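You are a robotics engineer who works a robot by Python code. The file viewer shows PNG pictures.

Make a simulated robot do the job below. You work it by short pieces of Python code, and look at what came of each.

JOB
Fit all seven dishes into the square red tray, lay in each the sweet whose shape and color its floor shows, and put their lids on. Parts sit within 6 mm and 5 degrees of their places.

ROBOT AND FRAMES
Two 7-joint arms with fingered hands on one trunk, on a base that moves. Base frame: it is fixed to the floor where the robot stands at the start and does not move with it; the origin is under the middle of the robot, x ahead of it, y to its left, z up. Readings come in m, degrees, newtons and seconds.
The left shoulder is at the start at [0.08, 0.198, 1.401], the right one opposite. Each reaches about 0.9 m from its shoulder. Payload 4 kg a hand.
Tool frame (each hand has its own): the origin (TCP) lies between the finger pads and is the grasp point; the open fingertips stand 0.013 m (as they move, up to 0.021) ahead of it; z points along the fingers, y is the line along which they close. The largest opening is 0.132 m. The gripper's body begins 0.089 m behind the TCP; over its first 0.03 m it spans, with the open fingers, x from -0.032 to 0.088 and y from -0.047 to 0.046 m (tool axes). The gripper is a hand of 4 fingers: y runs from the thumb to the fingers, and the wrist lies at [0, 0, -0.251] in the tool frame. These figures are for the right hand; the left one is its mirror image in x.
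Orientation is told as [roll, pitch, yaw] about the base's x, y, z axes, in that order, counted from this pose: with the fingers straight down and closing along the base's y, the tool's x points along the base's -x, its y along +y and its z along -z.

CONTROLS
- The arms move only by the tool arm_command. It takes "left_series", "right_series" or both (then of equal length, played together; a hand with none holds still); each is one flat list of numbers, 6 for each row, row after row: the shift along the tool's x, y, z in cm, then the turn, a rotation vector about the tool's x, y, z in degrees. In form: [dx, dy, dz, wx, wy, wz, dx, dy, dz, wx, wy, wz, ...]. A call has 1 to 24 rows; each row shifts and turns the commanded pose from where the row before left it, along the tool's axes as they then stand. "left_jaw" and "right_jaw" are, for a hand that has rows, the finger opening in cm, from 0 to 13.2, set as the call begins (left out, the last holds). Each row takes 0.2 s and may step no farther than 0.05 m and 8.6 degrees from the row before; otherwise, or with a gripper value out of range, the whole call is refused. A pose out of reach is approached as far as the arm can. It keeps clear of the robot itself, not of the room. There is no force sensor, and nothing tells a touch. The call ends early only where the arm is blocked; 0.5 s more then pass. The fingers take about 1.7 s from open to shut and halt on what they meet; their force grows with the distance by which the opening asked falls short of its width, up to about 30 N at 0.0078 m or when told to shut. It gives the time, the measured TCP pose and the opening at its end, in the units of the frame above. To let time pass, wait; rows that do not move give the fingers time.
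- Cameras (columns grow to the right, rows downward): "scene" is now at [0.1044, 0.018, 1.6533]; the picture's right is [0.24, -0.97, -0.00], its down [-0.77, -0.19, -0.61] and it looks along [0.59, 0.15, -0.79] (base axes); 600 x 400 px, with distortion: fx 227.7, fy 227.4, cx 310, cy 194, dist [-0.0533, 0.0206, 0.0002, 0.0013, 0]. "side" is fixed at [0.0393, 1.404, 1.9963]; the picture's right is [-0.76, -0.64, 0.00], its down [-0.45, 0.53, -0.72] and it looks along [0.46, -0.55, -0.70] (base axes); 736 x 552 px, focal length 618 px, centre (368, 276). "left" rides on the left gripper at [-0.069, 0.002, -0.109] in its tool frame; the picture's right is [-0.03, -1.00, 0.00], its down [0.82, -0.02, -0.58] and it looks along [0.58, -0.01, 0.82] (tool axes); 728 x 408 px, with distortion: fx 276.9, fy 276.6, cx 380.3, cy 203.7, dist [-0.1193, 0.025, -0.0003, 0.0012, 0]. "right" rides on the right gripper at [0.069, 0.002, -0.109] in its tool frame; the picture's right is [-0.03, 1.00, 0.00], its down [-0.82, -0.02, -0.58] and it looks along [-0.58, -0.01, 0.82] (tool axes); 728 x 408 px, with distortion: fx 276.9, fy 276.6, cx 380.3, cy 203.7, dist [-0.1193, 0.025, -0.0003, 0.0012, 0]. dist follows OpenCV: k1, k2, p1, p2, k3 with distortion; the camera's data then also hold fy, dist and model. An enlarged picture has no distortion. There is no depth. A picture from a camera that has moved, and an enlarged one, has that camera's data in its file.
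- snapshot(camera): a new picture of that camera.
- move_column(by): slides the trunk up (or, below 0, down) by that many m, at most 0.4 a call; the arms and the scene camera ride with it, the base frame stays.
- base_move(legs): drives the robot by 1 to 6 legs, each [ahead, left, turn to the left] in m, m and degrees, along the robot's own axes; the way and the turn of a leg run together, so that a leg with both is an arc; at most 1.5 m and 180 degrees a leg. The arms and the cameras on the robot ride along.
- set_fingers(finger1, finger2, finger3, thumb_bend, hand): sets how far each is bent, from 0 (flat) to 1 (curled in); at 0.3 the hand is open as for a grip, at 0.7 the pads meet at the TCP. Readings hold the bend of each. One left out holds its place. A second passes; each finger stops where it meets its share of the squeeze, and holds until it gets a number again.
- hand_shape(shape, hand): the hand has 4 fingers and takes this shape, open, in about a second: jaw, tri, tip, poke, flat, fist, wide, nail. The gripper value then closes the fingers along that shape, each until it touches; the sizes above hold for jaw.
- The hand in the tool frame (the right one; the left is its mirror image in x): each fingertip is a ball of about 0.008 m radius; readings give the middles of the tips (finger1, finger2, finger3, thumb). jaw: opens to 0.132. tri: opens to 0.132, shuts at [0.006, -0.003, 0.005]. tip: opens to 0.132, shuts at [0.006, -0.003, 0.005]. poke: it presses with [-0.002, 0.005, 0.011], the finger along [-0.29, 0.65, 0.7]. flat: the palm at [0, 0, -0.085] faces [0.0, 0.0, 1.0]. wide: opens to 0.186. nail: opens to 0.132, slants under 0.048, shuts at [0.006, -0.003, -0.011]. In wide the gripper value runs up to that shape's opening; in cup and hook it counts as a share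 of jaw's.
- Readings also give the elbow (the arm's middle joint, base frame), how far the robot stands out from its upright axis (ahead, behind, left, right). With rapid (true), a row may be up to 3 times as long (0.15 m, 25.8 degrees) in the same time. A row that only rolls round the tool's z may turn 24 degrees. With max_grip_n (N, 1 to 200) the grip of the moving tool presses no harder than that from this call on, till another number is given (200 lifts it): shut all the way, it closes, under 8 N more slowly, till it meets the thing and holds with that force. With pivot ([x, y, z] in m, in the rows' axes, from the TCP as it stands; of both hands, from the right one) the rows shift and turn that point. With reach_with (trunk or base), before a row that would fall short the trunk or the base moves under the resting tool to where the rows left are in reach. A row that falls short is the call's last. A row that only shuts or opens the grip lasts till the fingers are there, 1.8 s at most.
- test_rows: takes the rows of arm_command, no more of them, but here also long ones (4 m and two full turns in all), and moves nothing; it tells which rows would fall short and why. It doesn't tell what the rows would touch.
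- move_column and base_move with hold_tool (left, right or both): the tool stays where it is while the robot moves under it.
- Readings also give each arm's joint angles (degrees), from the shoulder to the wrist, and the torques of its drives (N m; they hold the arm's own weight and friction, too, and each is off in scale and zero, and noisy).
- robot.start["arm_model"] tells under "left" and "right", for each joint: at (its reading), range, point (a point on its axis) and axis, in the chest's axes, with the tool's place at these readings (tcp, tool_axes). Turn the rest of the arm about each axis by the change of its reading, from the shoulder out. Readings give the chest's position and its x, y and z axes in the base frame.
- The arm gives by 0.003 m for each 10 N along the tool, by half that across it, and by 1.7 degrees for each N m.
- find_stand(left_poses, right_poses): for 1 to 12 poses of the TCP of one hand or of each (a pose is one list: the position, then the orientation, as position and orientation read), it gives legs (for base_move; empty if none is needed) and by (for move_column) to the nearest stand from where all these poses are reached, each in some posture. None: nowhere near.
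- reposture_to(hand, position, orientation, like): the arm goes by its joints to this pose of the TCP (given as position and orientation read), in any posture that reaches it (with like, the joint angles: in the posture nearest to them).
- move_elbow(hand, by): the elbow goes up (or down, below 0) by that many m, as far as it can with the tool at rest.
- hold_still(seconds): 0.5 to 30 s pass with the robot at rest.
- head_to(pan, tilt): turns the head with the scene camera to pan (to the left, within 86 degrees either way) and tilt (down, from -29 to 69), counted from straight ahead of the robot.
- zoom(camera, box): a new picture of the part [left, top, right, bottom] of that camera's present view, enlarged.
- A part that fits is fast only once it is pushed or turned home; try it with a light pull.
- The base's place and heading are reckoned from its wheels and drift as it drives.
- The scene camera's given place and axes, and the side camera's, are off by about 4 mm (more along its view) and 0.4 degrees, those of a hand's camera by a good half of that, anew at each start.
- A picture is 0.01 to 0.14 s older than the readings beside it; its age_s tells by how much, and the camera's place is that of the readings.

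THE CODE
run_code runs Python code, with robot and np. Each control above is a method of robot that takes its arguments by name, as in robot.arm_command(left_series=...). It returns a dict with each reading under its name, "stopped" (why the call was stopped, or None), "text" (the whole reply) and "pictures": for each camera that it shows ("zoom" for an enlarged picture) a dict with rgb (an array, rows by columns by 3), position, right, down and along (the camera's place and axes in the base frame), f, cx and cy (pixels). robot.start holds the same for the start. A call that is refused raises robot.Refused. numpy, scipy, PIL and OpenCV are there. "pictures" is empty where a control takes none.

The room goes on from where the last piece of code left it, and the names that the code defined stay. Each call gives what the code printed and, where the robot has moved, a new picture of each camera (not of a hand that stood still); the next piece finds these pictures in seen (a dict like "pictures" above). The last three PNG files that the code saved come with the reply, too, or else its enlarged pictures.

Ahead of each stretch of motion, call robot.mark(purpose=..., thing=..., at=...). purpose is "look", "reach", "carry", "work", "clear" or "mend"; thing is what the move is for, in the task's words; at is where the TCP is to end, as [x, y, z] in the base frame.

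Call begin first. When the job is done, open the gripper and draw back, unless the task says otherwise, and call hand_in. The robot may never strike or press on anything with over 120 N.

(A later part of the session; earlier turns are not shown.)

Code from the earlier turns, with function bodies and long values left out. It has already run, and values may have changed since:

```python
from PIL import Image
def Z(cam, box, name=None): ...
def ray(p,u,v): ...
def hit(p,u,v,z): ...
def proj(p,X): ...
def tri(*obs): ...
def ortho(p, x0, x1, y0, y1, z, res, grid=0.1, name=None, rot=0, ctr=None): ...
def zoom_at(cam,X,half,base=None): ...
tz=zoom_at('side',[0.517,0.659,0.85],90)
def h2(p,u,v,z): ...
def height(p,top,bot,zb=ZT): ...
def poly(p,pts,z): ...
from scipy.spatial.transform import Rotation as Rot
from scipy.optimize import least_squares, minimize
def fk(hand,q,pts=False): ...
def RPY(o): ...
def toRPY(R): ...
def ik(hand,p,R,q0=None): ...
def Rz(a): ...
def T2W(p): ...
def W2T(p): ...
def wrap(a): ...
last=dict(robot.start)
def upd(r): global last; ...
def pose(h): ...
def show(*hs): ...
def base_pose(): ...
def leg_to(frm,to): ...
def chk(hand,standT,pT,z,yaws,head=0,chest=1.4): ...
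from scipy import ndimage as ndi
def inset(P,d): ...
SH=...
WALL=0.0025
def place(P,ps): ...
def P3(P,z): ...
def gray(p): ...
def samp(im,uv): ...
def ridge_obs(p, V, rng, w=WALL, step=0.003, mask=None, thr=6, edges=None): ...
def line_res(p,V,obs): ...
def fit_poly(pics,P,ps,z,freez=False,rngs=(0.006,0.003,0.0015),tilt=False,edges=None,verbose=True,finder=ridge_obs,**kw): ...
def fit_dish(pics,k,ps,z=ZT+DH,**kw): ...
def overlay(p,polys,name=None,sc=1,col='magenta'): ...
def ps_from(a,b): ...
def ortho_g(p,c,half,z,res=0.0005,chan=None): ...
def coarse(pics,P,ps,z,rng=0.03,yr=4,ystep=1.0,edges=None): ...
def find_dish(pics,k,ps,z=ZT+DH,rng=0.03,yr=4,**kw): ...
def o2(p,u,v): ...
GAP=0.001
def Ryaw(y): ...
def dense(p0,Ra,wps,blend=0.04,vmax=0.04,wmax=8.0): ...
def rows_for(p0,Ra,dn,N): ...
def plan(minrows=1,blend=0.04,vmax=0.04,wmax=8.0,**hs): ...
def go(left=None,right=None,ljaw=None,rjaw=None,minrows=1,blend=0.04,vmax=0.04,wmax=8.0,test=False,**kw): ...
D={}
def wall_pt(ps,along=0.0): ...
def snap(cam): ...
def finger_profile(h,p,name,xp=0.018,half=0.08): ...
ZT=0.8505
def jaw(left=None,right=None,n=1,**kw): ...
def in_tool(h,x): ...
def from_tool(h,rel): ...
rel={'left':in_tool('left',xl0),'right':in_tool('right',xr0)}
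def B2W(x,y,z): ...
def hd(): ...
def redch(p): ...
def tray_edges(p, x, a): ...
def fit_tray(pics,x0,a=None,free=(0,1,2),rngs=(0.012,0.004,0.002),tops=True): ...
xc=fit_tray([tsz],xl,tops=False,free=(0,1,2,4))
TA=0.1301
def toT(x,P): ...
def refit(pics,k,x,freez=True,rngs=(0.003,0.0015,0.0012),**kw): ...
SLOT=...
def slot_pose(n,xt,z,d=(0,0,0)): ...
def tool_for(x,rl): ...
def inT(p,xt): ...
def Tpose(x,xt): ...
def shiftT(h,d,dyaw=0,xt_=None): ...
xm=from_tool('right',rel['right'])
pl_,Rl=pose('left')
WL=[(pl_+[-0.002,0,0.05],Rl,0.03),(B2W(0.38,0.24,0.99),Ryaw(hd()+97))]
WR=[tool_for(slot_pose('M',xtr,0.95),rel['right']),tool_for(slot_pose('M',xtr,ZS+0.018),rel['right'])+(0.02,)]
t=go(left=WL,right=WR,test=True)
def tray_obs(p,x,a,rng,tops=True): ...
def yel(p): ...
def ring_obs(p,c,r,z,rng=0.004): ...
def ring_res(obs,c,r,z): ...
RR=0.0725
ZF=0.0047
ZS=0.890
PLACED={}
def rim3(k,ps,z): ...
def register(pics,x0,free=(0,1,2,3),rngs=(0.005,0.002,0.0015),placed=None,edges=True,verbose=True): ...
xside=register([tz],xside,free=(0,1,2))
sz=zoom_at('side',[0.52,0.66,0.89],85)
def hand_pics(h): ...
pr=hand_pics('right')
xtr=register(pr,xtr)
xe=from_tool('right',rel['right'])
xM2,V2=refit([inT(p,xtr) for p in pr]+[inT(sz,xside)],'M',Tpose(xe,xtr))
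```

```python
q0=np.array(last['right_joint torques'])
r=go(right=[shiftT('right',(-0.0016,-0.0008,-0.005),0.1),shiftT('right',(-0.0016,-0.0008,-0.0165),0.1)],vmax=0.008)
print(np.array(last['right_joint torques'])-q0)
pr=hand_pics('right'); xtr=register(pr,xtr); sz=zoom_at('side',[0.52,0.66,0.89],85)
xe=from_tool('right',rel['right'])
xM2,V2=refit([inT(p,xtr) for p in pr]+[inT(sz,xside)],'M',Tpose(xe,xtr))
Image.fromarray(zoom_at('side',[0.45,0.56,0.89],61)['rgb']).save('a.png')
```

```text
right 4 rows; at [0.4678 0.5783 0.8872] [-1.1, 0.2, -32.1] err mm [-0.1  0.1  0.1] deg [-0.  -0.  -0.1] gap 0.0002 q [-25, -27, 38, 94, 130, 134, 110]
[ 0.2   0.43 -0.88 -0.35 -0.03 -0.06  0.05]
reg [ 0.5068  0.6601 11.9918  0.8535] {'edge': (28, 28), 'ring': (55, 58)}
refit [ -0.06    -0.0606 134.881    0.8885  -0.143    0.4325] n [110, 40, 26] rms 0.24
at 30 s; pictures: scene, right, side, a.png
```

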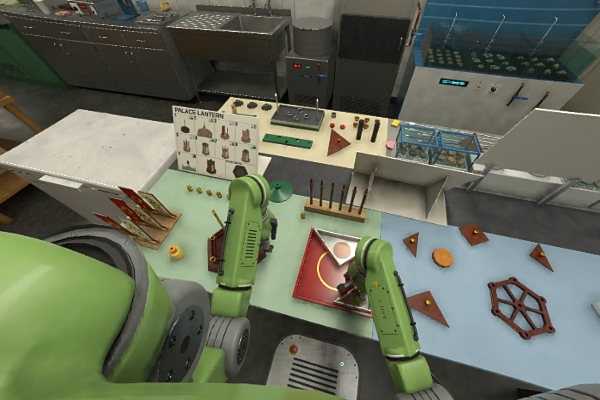

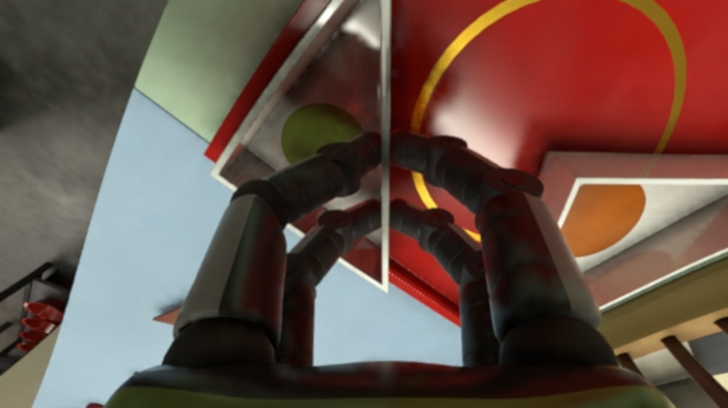

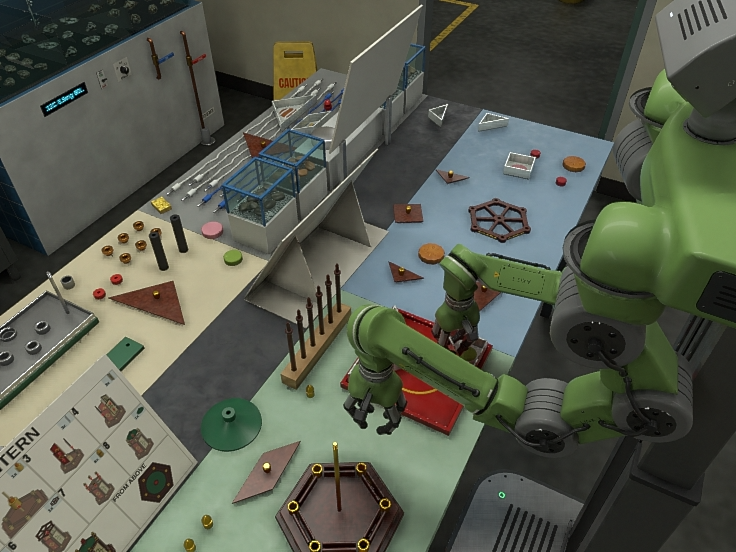

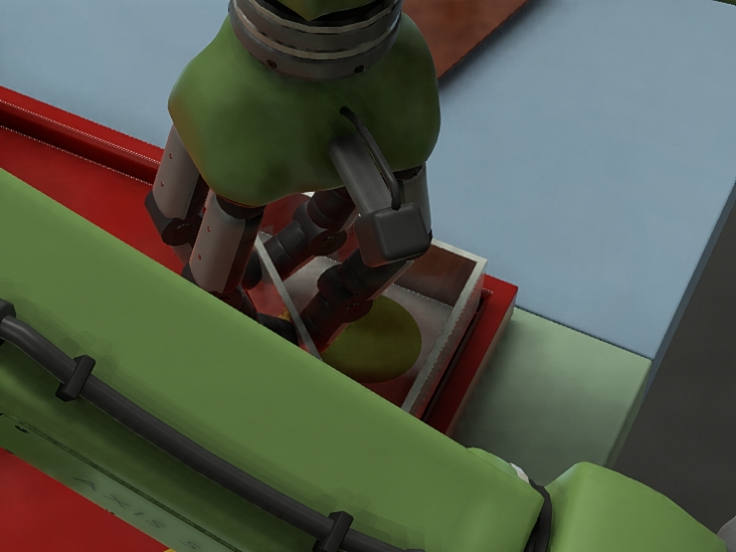

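```python
def release(h,op=1.8,n=2):
    r=upd(robot.arm_command(**{h+'_series':[0.]*6*n,h+'_jaw':op})); print('released',last[h+'_finger_gap']); return r
robot.mark(purpose='clear',thing='medium triangle dish',at=list(B2W(0.44,-0.2,0.98)))
release('right',1.6)
pr_,Rr=pose('right')
r=go(right=[(pr_+[0,0,0.05],Rr,0.03),(B2W(0.44,-0.22,0.98),Ryaw(hd()-77))])
snap('scene'); psz=zoom_at('scene',[0.51,0.655,0.88],55); xtc=register([psz],xc,free=(0,1,2))
for k,n in (('L','Lfar'),('M','M')): refit([inT(psz,xtc)],k,np.r_[SLOT[n][1],ZS,0,0],freez=False)
robot.mark(purpose='reach',thing='square dish and small triangle dish',at=[1.097,-0.277,0.884])
tgt=np.r_[T2W((-0.25,-0.79)),12.0]
r=upd(robot.base_move(legs=[leg_to(base_pose(),tgt)])); show()
sz=zoom_at('side',[0.52,0.66,0.89],85)
for k,n in (('L','Lfar'),('M','M')): 
    x,V=fit_dish([inT(sz,xside)],k,SLOT[n][1],ZS,rngs=(0.003,0.0015)); PLACED[n]=(k,x[:3])
```

```text
released 0.0154
right 9 rows; at [0.5959 0.4569 0.9817] [0.1, -0.1, -64.4] err mm [-0.2 -0.5  1.7] deg [-0.05 -0.13  0.13] gap 0.0154 q [4, -20, 56, 79, 115, 154, 98]
reg [ 0.5107  0.6503 11.1102  0.8505] {'edge': (31, 56), 'ring': (90, 90)}
refit [ 0.1206  0.001  91.3018  0.89   -1.1593 -0.0194] n [67, 50, 23] rms 0.09
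refit [ -0.0591  -0.0616 135.7037   0.89     1.291    0.4409] n [49, 1, 27] rms 0.06
left [0.7525, 0.1481, 0.9887] [0.2, -0.1, 109.0] gap 0.0164 q [7.8, -35.3, 64.3, 87.6, 110.6, 158.7, -70.1]
right [0.9061, -0.2875, 0.9799] [0.1, 0.0, -64.7] gap 0.0154 q [3.5, -22.0, 60.0, 76.7, 116.0, 152.6, 99.3]
t 39.8 base [0.4306, -0.1649, 12.2] chest [0.4294, -0.1645, 1.4041]
fit [ 0.1199 -0.0003 90.2422  0.89    0.      0.    ] n [72, 50, 50] med [0.07, 0.12, 0.08] w 0.0031
fit [ -0.0605  -0.0594 134.7521   0.89     0.       0.    ] n [49, 33, 33] med [0.02, 0.03, 0.05] w 0.0032
at 40 s; pictures: scene, right, left, side, 112_zoom.png, 114_zoom.png
```

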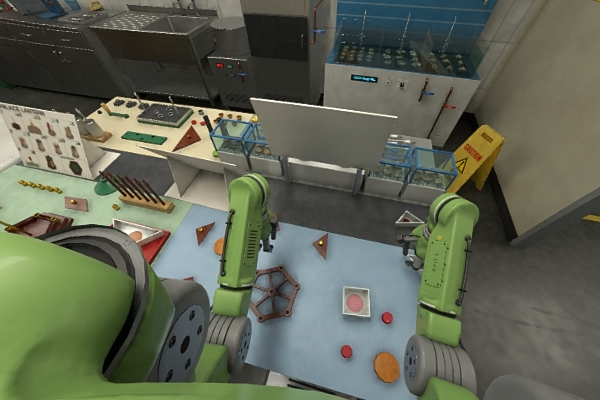

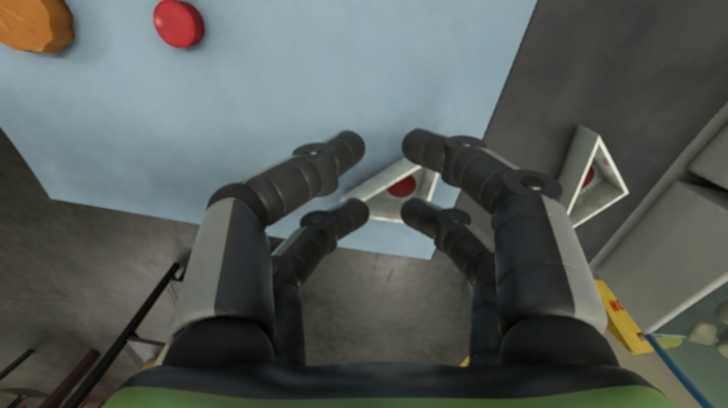

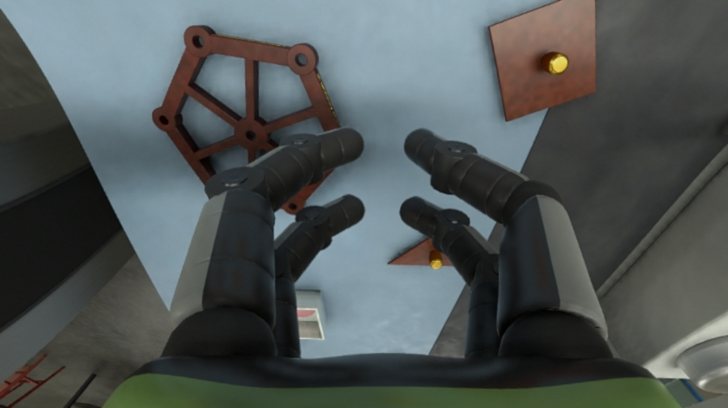

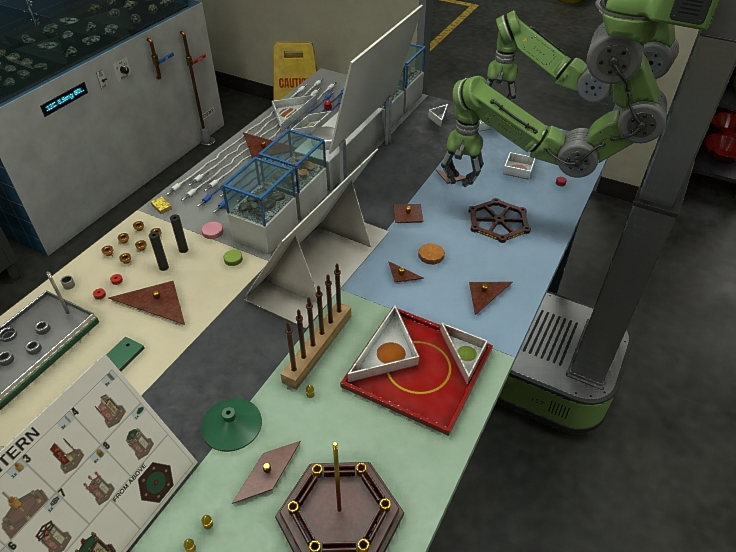

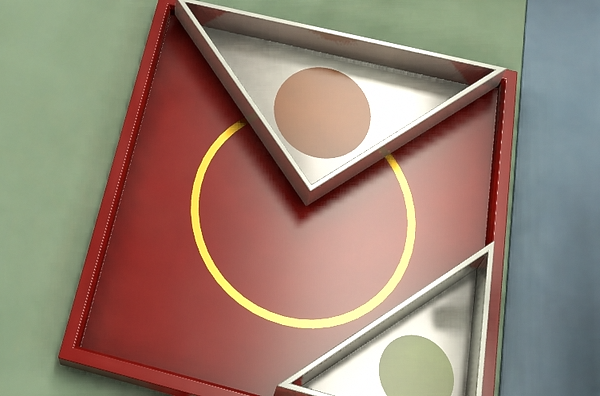

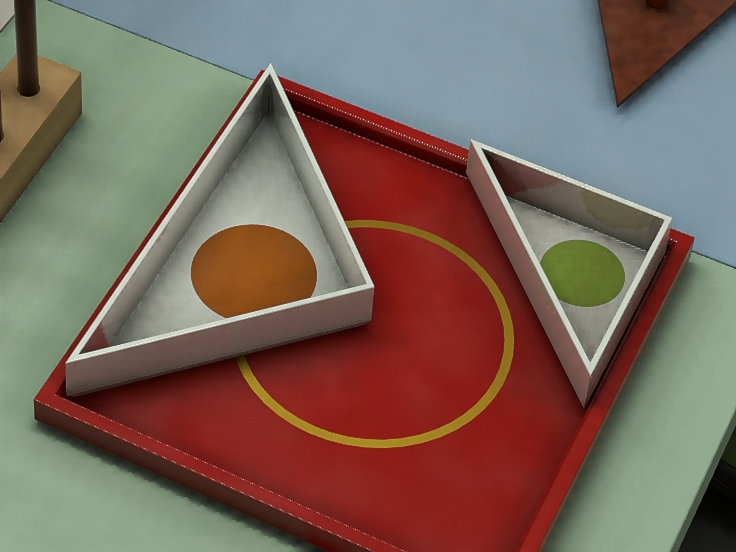

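```python
ZR=0.883
snap('right'); rz=Z('right',[520,100,700,240]); x1,V=find_dish([rz],'S',D['S1'][0][:3],z=ZR)
snap('scene'); cz2=Z('scene',[320,270,425,340]); xq,V=find_dish([cz2],'Q',D['Q'][0][:3],z=ZR); find_dish([robot_old:=Z('scene',[370,190,470,257])],'S',D['S1'][0][:3],z=ZR)
def reedge(k,ps,i):
    V=place(SH[k],ps); return ps_from(V[i],V[(i+1)%len(V)])
xq=reedge('Q',[0.751,-0.218,19.3],1); print(xq)
gl=wall_pt(xq); gr=wall_pt(x1)
WL=[(np.r_[gl,0.925],Ryaw(xq[2]))]; WR=[(np.r_[gr,0.925],Ryaw(x1[2]))]
t=go(left=WL+[(np.r_[gl,0.88],Ryaw(xq[2]))],right=WR+[(np.r_[gr,0.88],Ryaw(x1[2]))],test=True)
if 'every row' in t['text']: r=go(left=WL,right=WR,ljaw=1.8,rjaw=1.5)
```

```text
fit [  1.0999  -0.2734 -64.7427   0.883    0.       0.    ] n [24, 18, 22] med [0.03, 0.05, 0.03] w 0.0034
fit [ 0.7534 -0.2251 19.5451  0.883   0.      0.    ] n [23, 23, 23, 23] med [0.06, 0.12, 0.08, 0.12] w 0.0030
fit [  1.1021  -0.2838 -64.9108   0.883    0.       0.    ] n [32, 22, 22] med [0.03, 0.03, 0.02] w 0.0032
[  0.777   -0.1639 109.3   ]
11 rows; every row is in reach
left fingertips at the last pose, as now bent (base frame): [[0.754, -0.153, 0.876], [0.766, -0.187, 0.875], [0.798, -0.175, 0.876], [0.785, -0.142, 0.876]]
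right fingertips at the last pose, as now bent (base frame): [[1.109, -0.249, 0.875], [1.124, -0.281, 0.876], [1.095, -0.295, 0.875], [1.08, -0.262, 0.876]]
left 10 rows; at [ 0.775  -0.1647  0.9254] [0.2, -0.1, 109.0] err mm [ 0.1 -0.   0.4] deg [ 0.03  0.22 -0.3 ] gap 0.0164 q [-46, -12, 39, 83, 124, 143, -3]
right 10 rows; at [ 1.1027 -0.2706  0.9252] [0.1, 0.1, -64.7] err mm [0.8 1.8 0.2] deg [ 0.13 -0.05  0.04] gap 0.0154 q [5, 35, 17, 44, 141, 116, 123]
at 43 s; pictures: scene, right, left, side, 117_zoom.png, 119_zoom.png, 120_zoom.png
```

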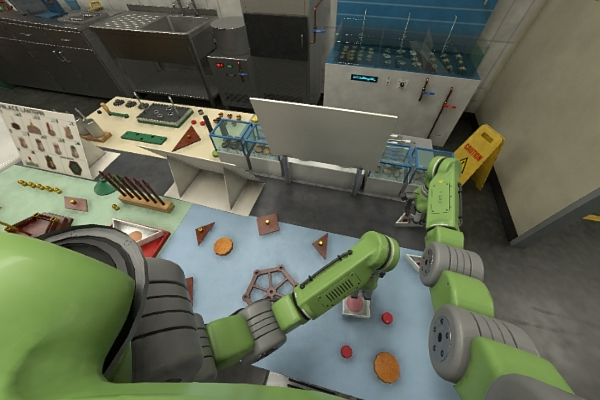

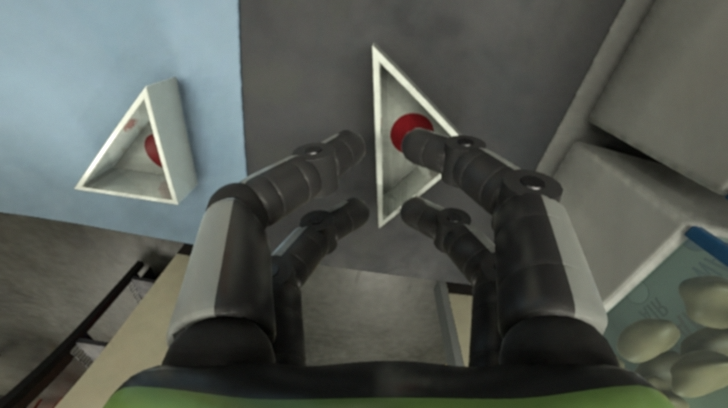

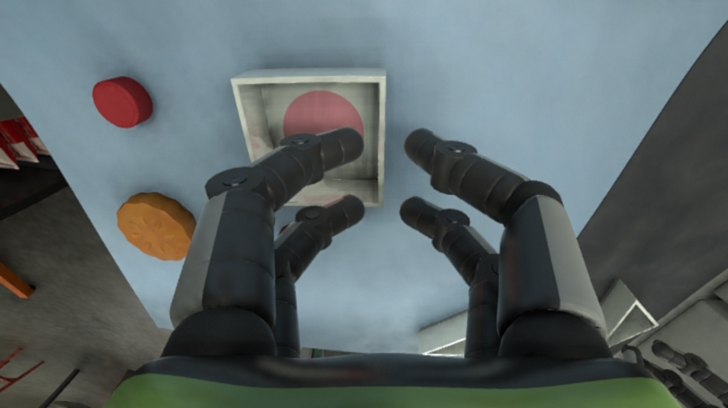

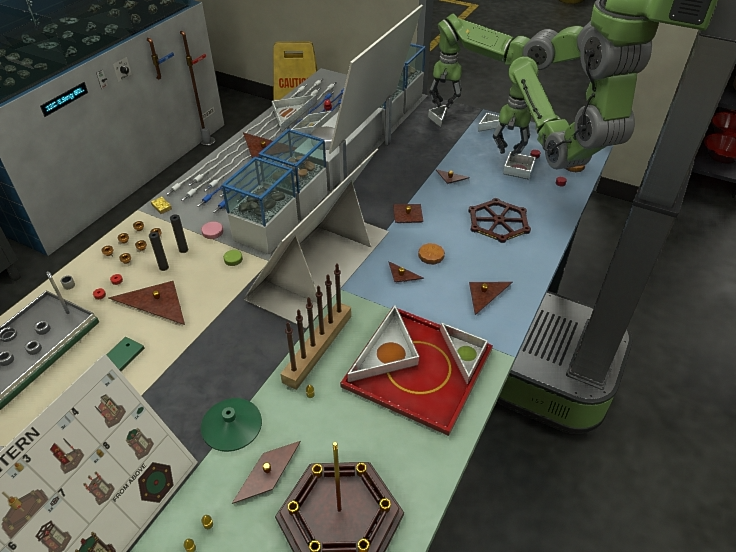

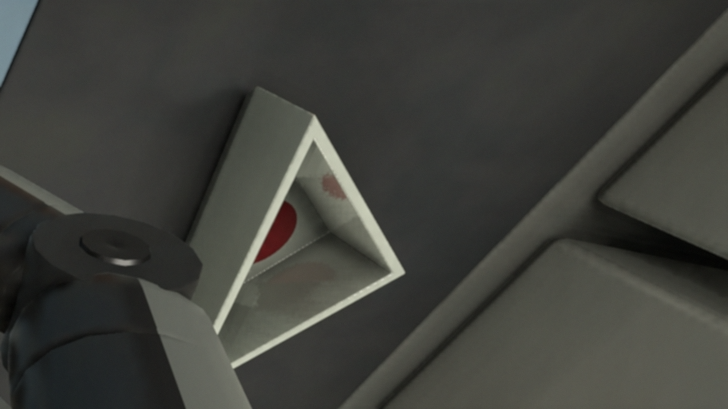

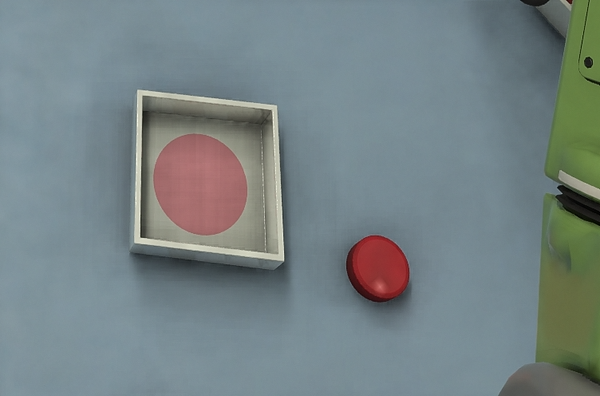

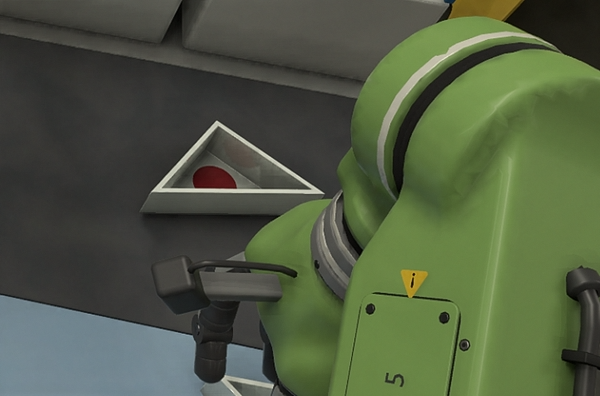

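```python
YOFF={'right':0.0015,'left':-0.0012}
def grip_target(h,x,along=0.0,out=0.0):
    p,R=pose(h); g=place([[along,GAP+WALL/2-out]],x)[0]-R[:2,1]*YOFF[h]
    yw=last[h+'_orientation'][2]; a=x[2] if abs(wrap(x[2]-yw))<90 else x[2]+180
    return g,a
pr=[snap('right'),Z('right',[240,20,620,233])]; pl=[snap('left'),Z('left',[150,30,510,232])]
x1,V=find_dish(pr,'S',x1[:3],z=ZR,rng=0.01,yr=2); xq,V=find_dish(pl,'Q',xq[:3],z=ZR-0.001,rng=0.01,yr=2)
gr,ar=grip_target('right',x1,out=0.001); gl,al=grip_target('left',xq); print(gr,ar,gl,al)
r=go(left=[(np.r_[gl,0.90],Ryaw(al)),(np.r_[gl,0.880],Ryaw(al))],right=[(np.r_[gr,0.90],Ryaw(ar)),(np.r_[gr,0.8825],Ryaw(ar))],vmax=0.018)
x1b,V=fit_dish([snap('right')],'S',x1[:3],ZR,rngs=(0.003,0.0015))
if not r.get('stopped'): jaw(0,0)
x1,V=fit_dish([snap('right')],'S',x1[:3],ZR,rngs=(0.003,0.0015)); xq,V=fit_dish([snap('left')],'Q',xq[:3],ZR-0.001,rngs=(0.003,0.0015))
rel={'left':in_tool('left',xq),'right':in_tool('right',x1)}; print(rel['left'][0],rel['right'][0])
```

```text
fit [  1.0986  -0.2722 -64.9235   0.883    0.       0.    ] n [64, 23, 38] med [0.02, 0.03, 0.03] w 0.0034
fit [  0.7772  -0.1621 109.7002   0.882    0.       0.    ] n [44, 46, 26, 8] med [0.17, 0.01, 0.32, 0.56] w 0.0033
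[ 1.0983 -0.2723] -64.92351233774814 [ 0.774  -0.1632] 109.70019005288286
left 4 rows; at [ 0.7752 -0.1624  0.8801] [-0.4, 0.2, 109.8] err mm [1.2 0.8 0.1] deg [-0.05 -0.44  0.1 ] gap 0.0164 q [-46, -10, 30, 84, 132, 130, 7]
right 4 rows; at [ 1.0971 -0.2727  0.8834] [0.0, 0.1, -65.2] err mm [-1.2 -0.4  0.9] deg [ 0.09  0.04 -0.28] gap 0.0153 q [5, 37, 11, 41, 146, 107, 128]
fit [  1.0997  -0.2729 -64.9642   0.883    0.       0.    ] n [32, 12, 12] med [0.06, 0.34, 0.18] w 0.0034
left gap 0.0001 bend [0.71, 0.71, 0.71, 0.72] tips [[-18.2, 6.7, 5.0], [18.2, 6.9, 6.0], [18.3, -6.8, 2.8], [-18.3, -5.0, 4.1]] [0.7754, -0.1623, 0.8801] [-0.4, 0.2, 109.8]
right gap 0.0002 bend [0.71, 0.71, 0.71, 0.71] tips [[17.4, 6.6, 5.6], [-18.3, 6.7, 3.0], [-18.3, -6.5, 5.0], [17.8, -5.8, 3.6]] [1.0973, -0.2724, 0.8836] [0.0, 0.1, -65.2]
fit [  1.0979  -0.2736 -65.4332   0.883    0.       0.    ] n [32, 1, 11] med [0.02, 0.71, 0.05] w 0.0034
fit [  0.7774  -0.162  109.7897   0.882    0.       0.    ] n [22, 23, 16, 0] med [0.03, 0.01, 0.06, None] w 0.0032
[ 0.0004 -0.002  -0.0019] [-0.0014  0.      0.0006]
at 46 s; pictures: scene, right, left, side, 125_zoom.png, 127_zoom.png
```

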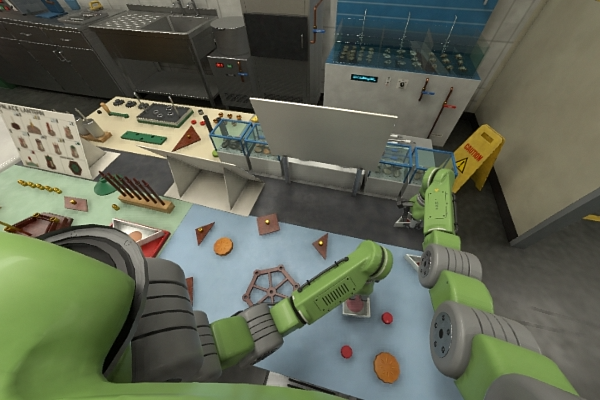

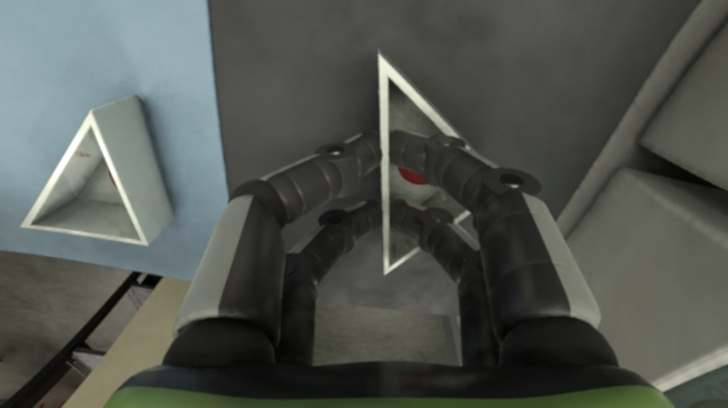

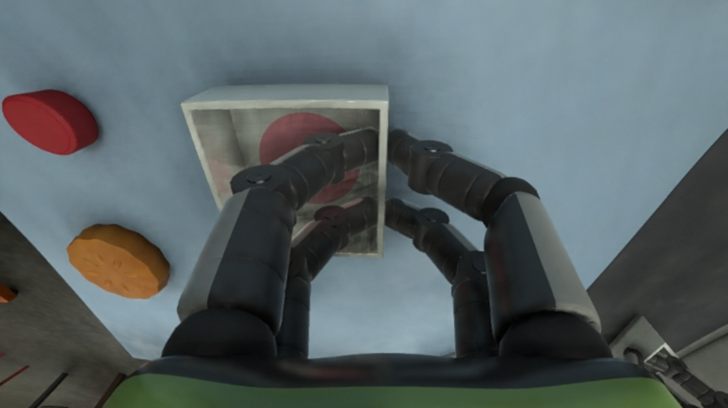

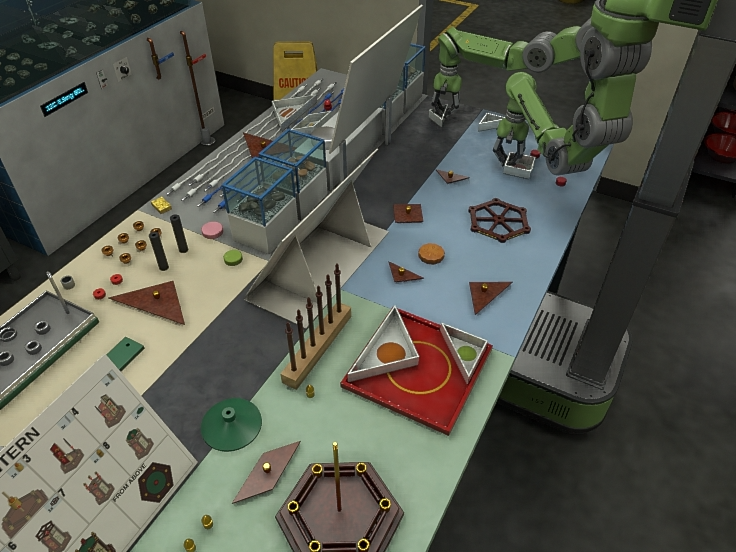

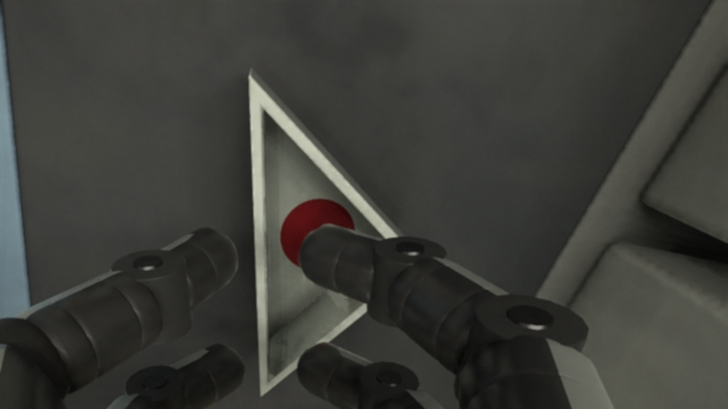

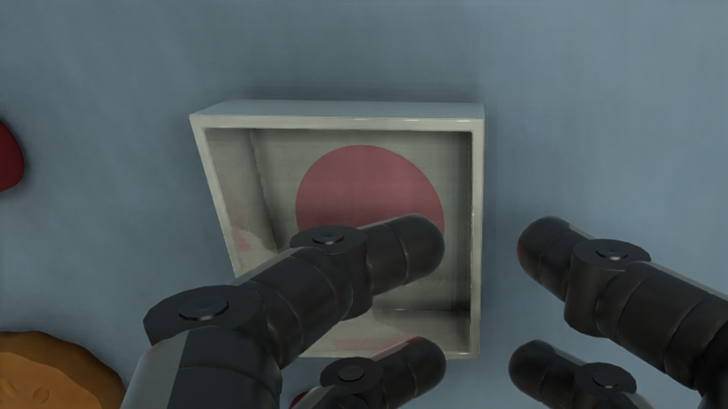

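```python
SLOT['Q']=('Q',(-0.03,0.03,135))
robot.mark(purpose='carry',thing='square dish and small triangle dish',at=[*T2W((-0.03,0.03)),0.887])
pl_,Rl=pose('left');pr_,Rr=pose('right')
WL=[(pl_+[0,0,0.055],Rl,0.02),(B2W(0.37,0.04,0.965),Ryaw(hd()+135))]
WR=[(pr_+[0,0,0.055],Rr,0.02),(B2W(0.43,-0.22,0.965),Ryaw(hd()))]
t=go(left=WL,right=WR,test=True,blend=0.025)
if 'every row' in t['text']:
    r=go(left=WL,right=WR,blend=0.025)
    for h,k in (('left','Q'),('right','S')):
        x=from_tool(h,rel[h]); print('expected',x.round(4)); refit([snap(h),Z(h,[150,30,530,300])],k,x,freez=False,rngs=(0.006,0.003,0.0015))
```

```text
15 rows; every row is in reach
left fingertips at the last pose, as now bent (base frame): [[0.765, -0.044, 0.96], [0.795, -0.064, 0.96], [0.802, -0.053, 0.961], [0.771, -0.034, 0.961]]
right fingertips at the last pose, as now bent (base frame): [[0.878, -0.288, 0.959], [0.914, -0.28, 0.96], [0.916, -0.293, 0.959], [0.881, -0.3, 0.96]]
left 15 rows; at [ 0.7838 -0.0481  0.9658] [-0.1, -0.1, 147.4] err mm [-0.7 -0.4  0.8] deg [0.14 0.03 0.38] gap 0.0001 q [-28, -22, 47, 92, 110, 159, 4]
right 15 rows; at [ 0.8984 -0.2909  0.9644] [-0.4, 0.0, 12.1] err mm [ 1.1 -1.3 -0.6] deg [-0.39 -0.08  0.08] gap 0.0001 q [4, -27, 65, 73, 124, 143, 30]
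expected [  0.7852  -0.0467 147.3887   0.9677   0.3001  -0.2999]
refit [  0.7831  -0.0441 147.8254   0.9677  -3.086   -0.6505] n [24, 11, 3, 1] rms 0.30
expected [ 0.8998 -0.2906 11.8675  0.9638 -0.3996 -0.1016]
refit [ 0.8983 -0.2895 11.9974  0.9638  0.5923 -2.512 ] n [51, 22, 13] rms 0.17
at 50 s; pictures: scene, right, left, side, 137_zoom.png, 139_zoom.png
```

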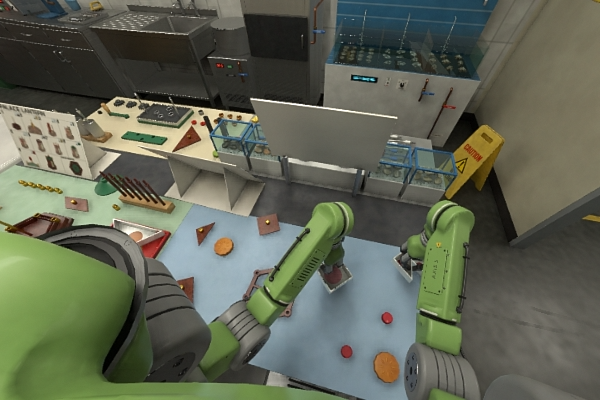

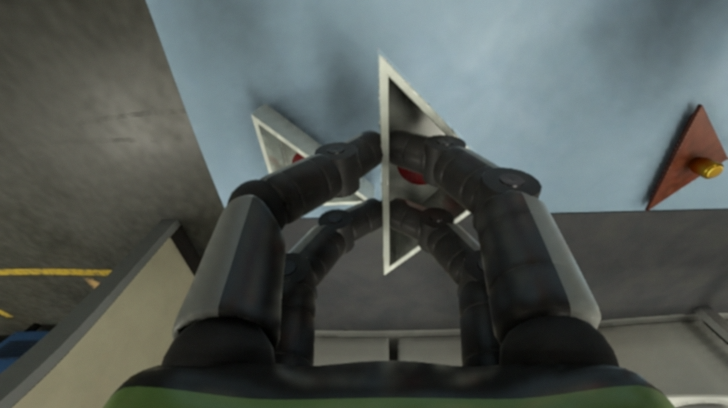

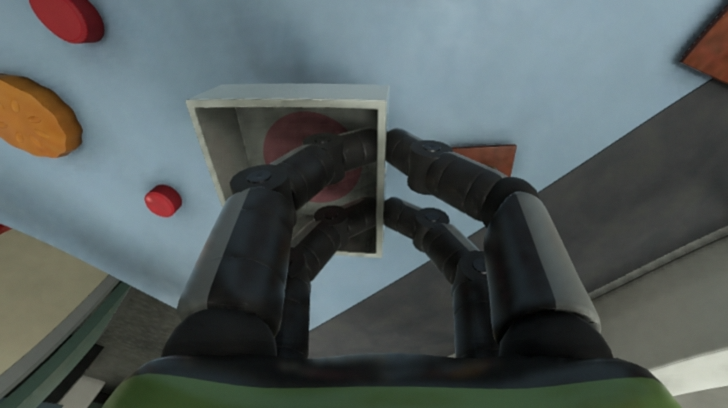

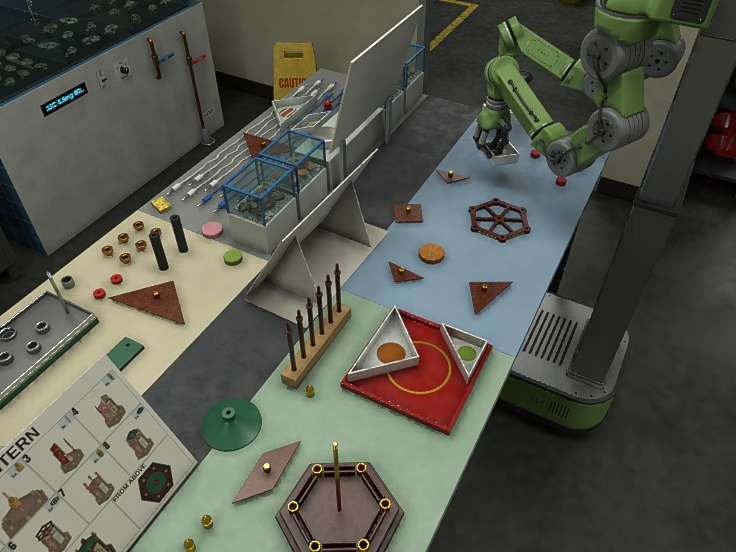

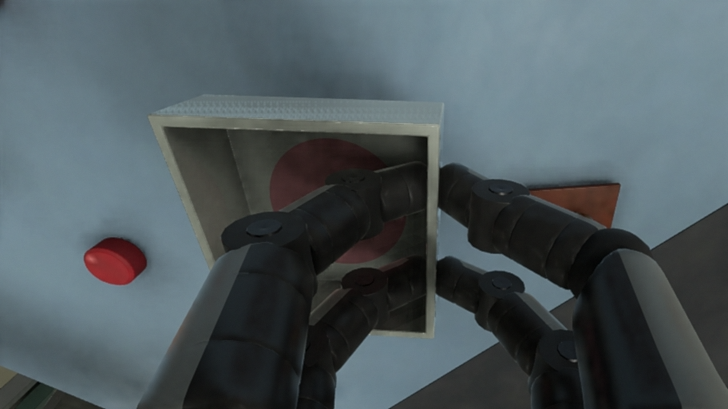

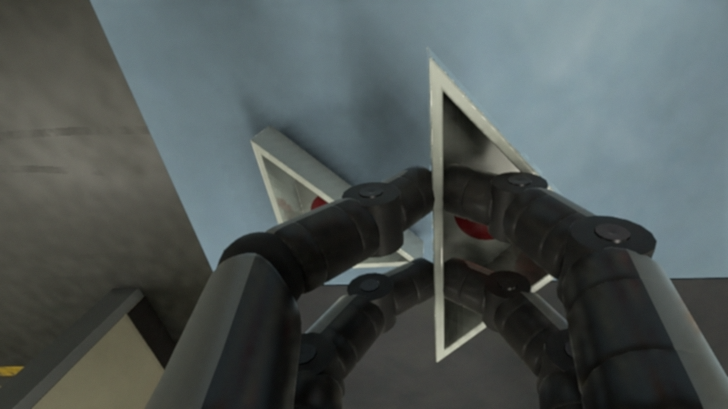

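```python
tgt=np.r_[T2W((-0.40,0.01)),12.0]
r=upd(robot.base_move(legs=[leg_to(base_pose(),tgt)])); show()
def ridge_obs(p,V,rng,w=WALL,step=0.003,mask=None,thr=6,edges=None):
    g=gray(p);H,W=g.shape;out=[];n=len(V)
    N=np.cross(V[1]-V[0],V[2]-V[1]);N/=np.linalg.norm(N)
    for i in range(n):
        if edges is not None and i not in edges: continue
        a,b=V[i],V[(i+1)%n];L=np.linalg.norm(b-a);e=(b-a)/L;nn=np.cross(N,e)
        for s in np.arange(0.007,L-0.007,step):
            c=a+e*s; o=np.arange(-rng-w,rng+w+1e-6,0.0001); Dv=c-p['position']
            if Dv@p['along']/np.linalg.norm(Dv)<0.45: continue
            uv=proj(p,c+o[:,None]*nn)
            if uv[:,0].min()<1 or uv[:,0].max()>W-2 or uv[:,1].min()<1 or uv[:,1].max()>H-2: continue
            raw=samp(g,uv); I=ndi.uniform_filter1d(raw,int(w/0.0001*0.6)); k=int(round(w/0.0001)); dI=ndi.gaussian_filter1d(raw,2,order=1)
            sc=I[k:-k]-np.maximum(I[:-2*k],I[2*k:]); j=int(np.argmax(sc))
            if sc[j]>=thr and 0<j<len(sc)-1 and I[j+k]>70:
                jj=j+k; l=jj-k+int(np.argmax(dI[jj-k:jj])); r=jj+int(np.argmin(dI[jj:jj+k]))
                if 20<=r-l<=45: out.append((i,proj(p,c+(o[l]+o[r])/2*nn)[0],(r-l)*0.0001)); continue
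            # else the inner edge alone: bright rim to dark inside
            lo=k+15-3; hi=len(o)-k+15+3; j=lo+int(np.argmin(dI[lo:hi-3]))
            if lo<j<hi-4 and raw[j-12]>70 and raw[j-12]-raw[min(j+10,len(o)-1)]>20 and abs(raw[j-20]-raw[j-10])<12:
                out.append((i,proj(p,c+(o[j]-0.0015)*nn)[0],0.003))
    return out
pl=hand_pics('left'); xtl=register(pl,[0.5096,0.660,12.28,0.8495],rngs=(0.012,0.005,0.002,0.0015))
xe=from_tool('left',rel['left']); print('exp',Tpose(xe,xtl).round(4))
sz=zoom_at('side',[0.50,0.68,0.93],80)
xa,V=refit([inT(p,xtl) for p in pl],'Q',Tpose(xe,xtl),freez=False,rngs=(0.006,0.003,0.0015))
xb,V=refit([inT(p,xtl) for p in pl]+[inT(sz,xside)],'Q',xa)
overlay(inT(sz,xside),[V],'a.png',2); overlay(inT(pl[0],xtl),[V],'b.png',1);
```

```text
left [0.4699, 0.7079, 0.9658] [-0.1, -0.1, 148.1] gap 0.0001 q [-28.5, -21.7, 46.9, 91.6, 110.2, 158.9, 4.2]
right [0.5854, 0.4672, 0.9649] [-0.4, 0.1, 12.8] gap 0.0002 q [3.6, -27.3, 64.8, 72.8, 123.6, 142.7, 30.2]
t 54.7 base [0.1117, 0.588, 12.8] chest [0.1177, 0.5881, 1.405]
reg [ 0.5015  0.6645 12.6677  0.851 ] {'edge': (113, 115), 'ring': (2, 16), 'Lfar': (41, 72), 'M': (26, 28)}
exp [ -0.0197   0.0504 135.421    0.9672   0.3001  -0.2999]
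refit [ -0.0187   0.0511 135.9364   0.9672  -3.3763   0.7542] n [37, 29, 26, 6] rms 0.20
refit [ -0.0186   0.051  135.905    0.9663  -2.8802   1.6921] n [55, 52, 34, 6] rms 0.21
at 55 s; pictures: scene, right, left, side, a.png, b.png
```

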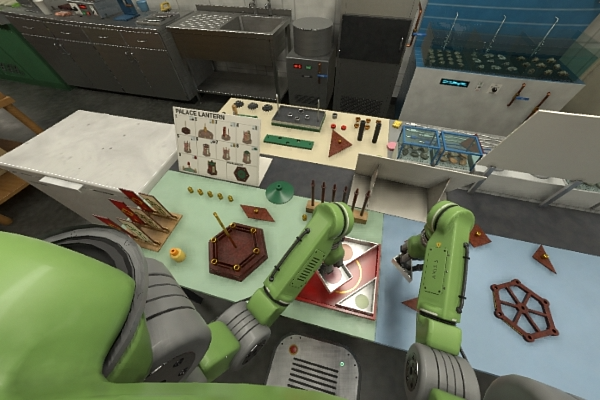

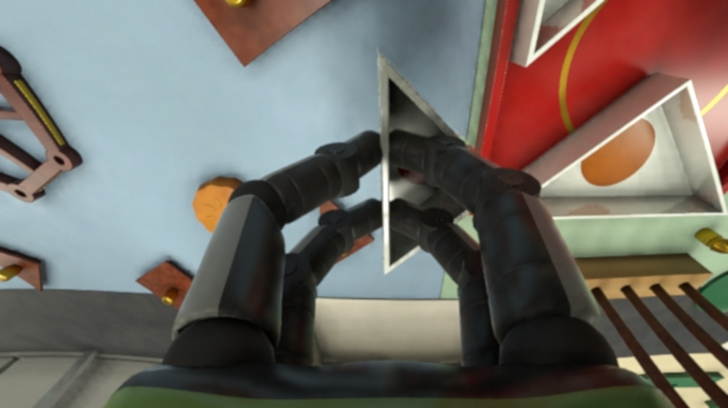

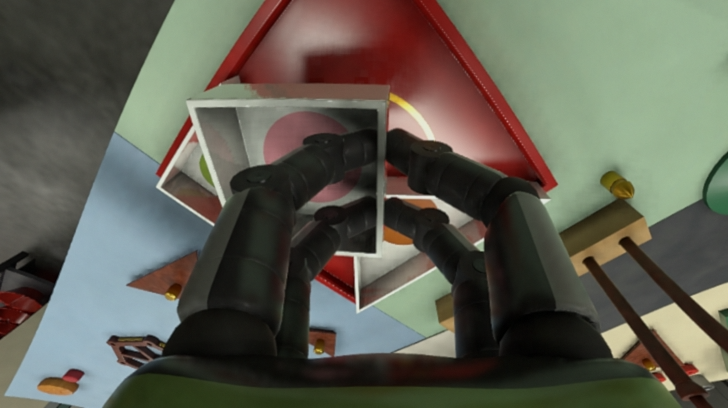

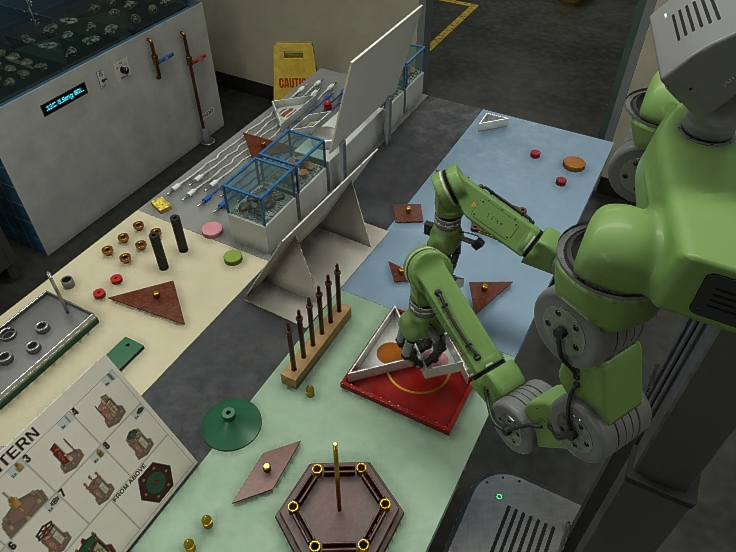

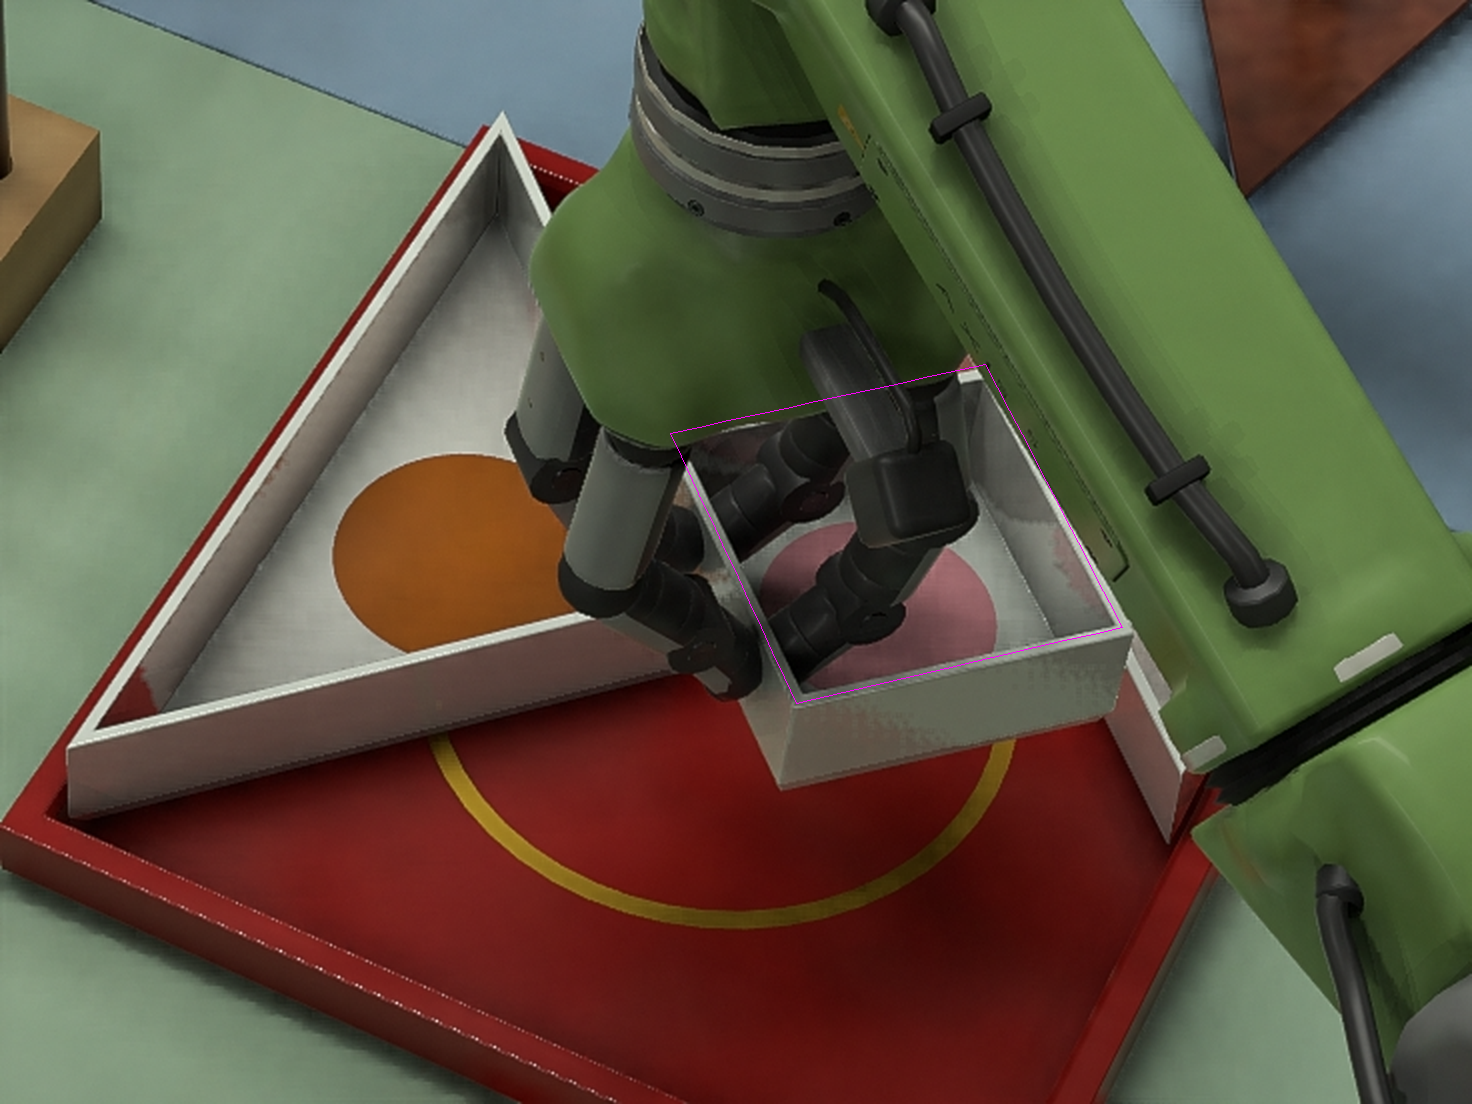

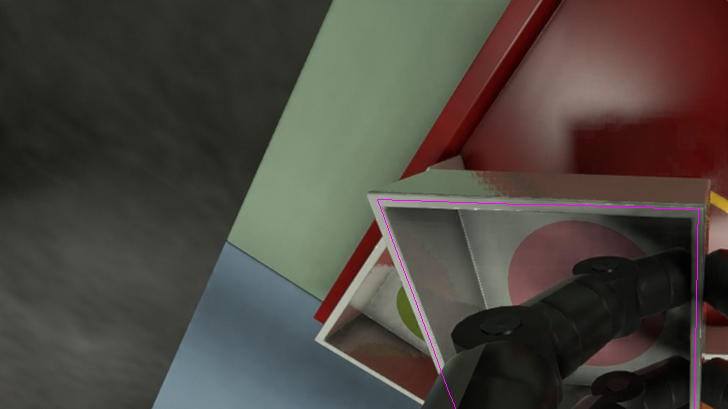

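```python
def refit(pics,k,x,freez=True,rngs=(0.003,0.0015,0.0012),wp=5.0,wr=0.05,wz=100,verbose=True,**kw):
    P=inset(SH[k],GAP+WALL/2); x=np.array(x,float); idx=[0,1,2]+([3] if freez else [])+[4,5]; x0=x.copy()
    def mk(x): return P3(P,0)@Rot.from_euler('xyz',[x[4],x[5],x[2]],degrees=True).as_matrix().T+x[[0,1,3]]
    for rg in rngs:
        O=[[(i,)+ray(p,*uv) for i,uv,_ in ridge_obs(p,mk(x),rg,**kw)] for p in pics]
        def f(y):
            xx=x.copy();xx[idx]=y;V=mk(xx)
            r=np.concatenate([line_res(p,V,o) for p,o in zip(pics,O)])*1000; s=rg*250
            return np.r_[np.sign(r)*s*np.sqrt(np.log1p((r/s)**2)),(y-x0[idx])*np.array([20,20,.02,wz,wr,wp])[idx]]
        s=least_squares(f,x[idx],x_scale=np.array([.001,.001,.5,.001,.5,.5])[idx]); x[idx]=s.x
    E=np.array([o[0] for ob in O for o in ob]); r=np.concatenate([line_res(p,mk(x),o) for p,o in zip(pics,O)])*1000
    if verbose: print('refit',x.round(4),'n',[(int(((E==i)&(abs(r)<0.6)).sum()),int((E==i).sum())) for i in range(len(P))],'rms %.2f'%np.sqrt(np.mean(np.clip(r,-.6,.6)**2)))
    return x,mk(x)
def Wpose(x,xt):
    y=np.array(x,float); y[:2]=xt[:2]+Rz(xt[2])@x[:2]; y[2]=x[2]+xt[2]; y[3]=x[3]+(xt[3]-ZT); return y
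x0_=Tpose(xe,xtl); x0_[:3]=xa[:3]; x0_[4]=-3
xa,V=refit([inT(p,xtl) for p in pl],'Q',x0_,freez=False)
xb,V=refit([inT(p,xtl) for p in pl]+[inT(sz,xside)],'Q',xa)
rel['left']=in_tool('left',Wpose(xb,xtl)); print(rel['left'][0])
def slotT(n,z,d=(0,0,0)): ps=np.array(SLOT[n][1],float)+d; return np.r_[ps,z,0,0]
W=[tool_for(Wpose(slotT('Q',0.931),xtl),rel['left'])]
robot.mark(purpose='carry',thing='square dish',at=list(W[0][0]-[0,0,0.041]))
r=go(left=W,vmax=0.02)
pl=hand_pics('left'); xtl=register(pl,xtl); xe=Tpose(from_tool('left',rel['left']),xtl); print('exp',xe.round(4))
sz=zoom_at('side',[0.48,0.66,0.91],70); snap('scene'); psz=zoom_at('scene',[0.49,0.655,0.89],50); xtc=register([psz],xtl+[0.002,-0.008,0,0],free=(0,1,2),rngs=(0.008,0.004,0.002,0.0015))
xa,V=refit([inT(p,xtl) for p in pl],'Q',xe,freez=False)
xb,V=refit([inT(p,xtl) for p in pl]+[inT(sz,xside),inT(psz,xtc)],'Q',xa)
overlay(inT(sz,xside),[V],'a.png',1); overlay(inT(psz,xtc),[V],'b.png',1);
```

```text
refit [ -0.0187   0.0512 135.9029   0.9672  -3.4855  -0.2815] n [(39, 39), (28, 28), (26, 26), (1, 6)] rms 0.22
refit [ -0.0187   0.0511 135.6212   0.9661  -2.842   -0.2545] n [(54, 55), (51, 52), (34, 36), (1, 2)] rms 0.27
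[ 0.0006 -0.0032 -0.0008]
left 4 rows; at [0.4645 0.6859 0.9316] [2.8, 0.1, 147.6] err mm [1.1 1.1 0.8] deg [-0.02  0.09  0.11] gap 0.0001 q [-30, -18, 36, 94, 122, 149, 16]
reg [ 0.5016  0.6642 12.4812  0.8521] {'edge': (67, 106), 'ring': (31, 31), 'Lfar': (73, 73), 'M': (18, 31)}
exp [ -0.0288   0.031  135.2996   0.9306   0.0587  -0.0638]
reg [ 0.5053  0.6532 12.4379  0.8521] {'edge': (51, 51), 'ring': (1, 25), 'Lfar': (37, 37), 'M': (54, 54)}
refit [ -0.03     0.0307 135.3742   0.9306  -0.0571  -0.0652] n [(37, 39), (29, 29), (26, 26), (0, 1)] rms 0.14
refit [ -0.0309   0.0325 135.0845   0.9343  -1.8645  -0.0585] n [(49, 60), (44, 63), (46, 47), (20, 20)] rms 0.35
at 56 s; pictures: scene, left, side, a.png, b.png
```

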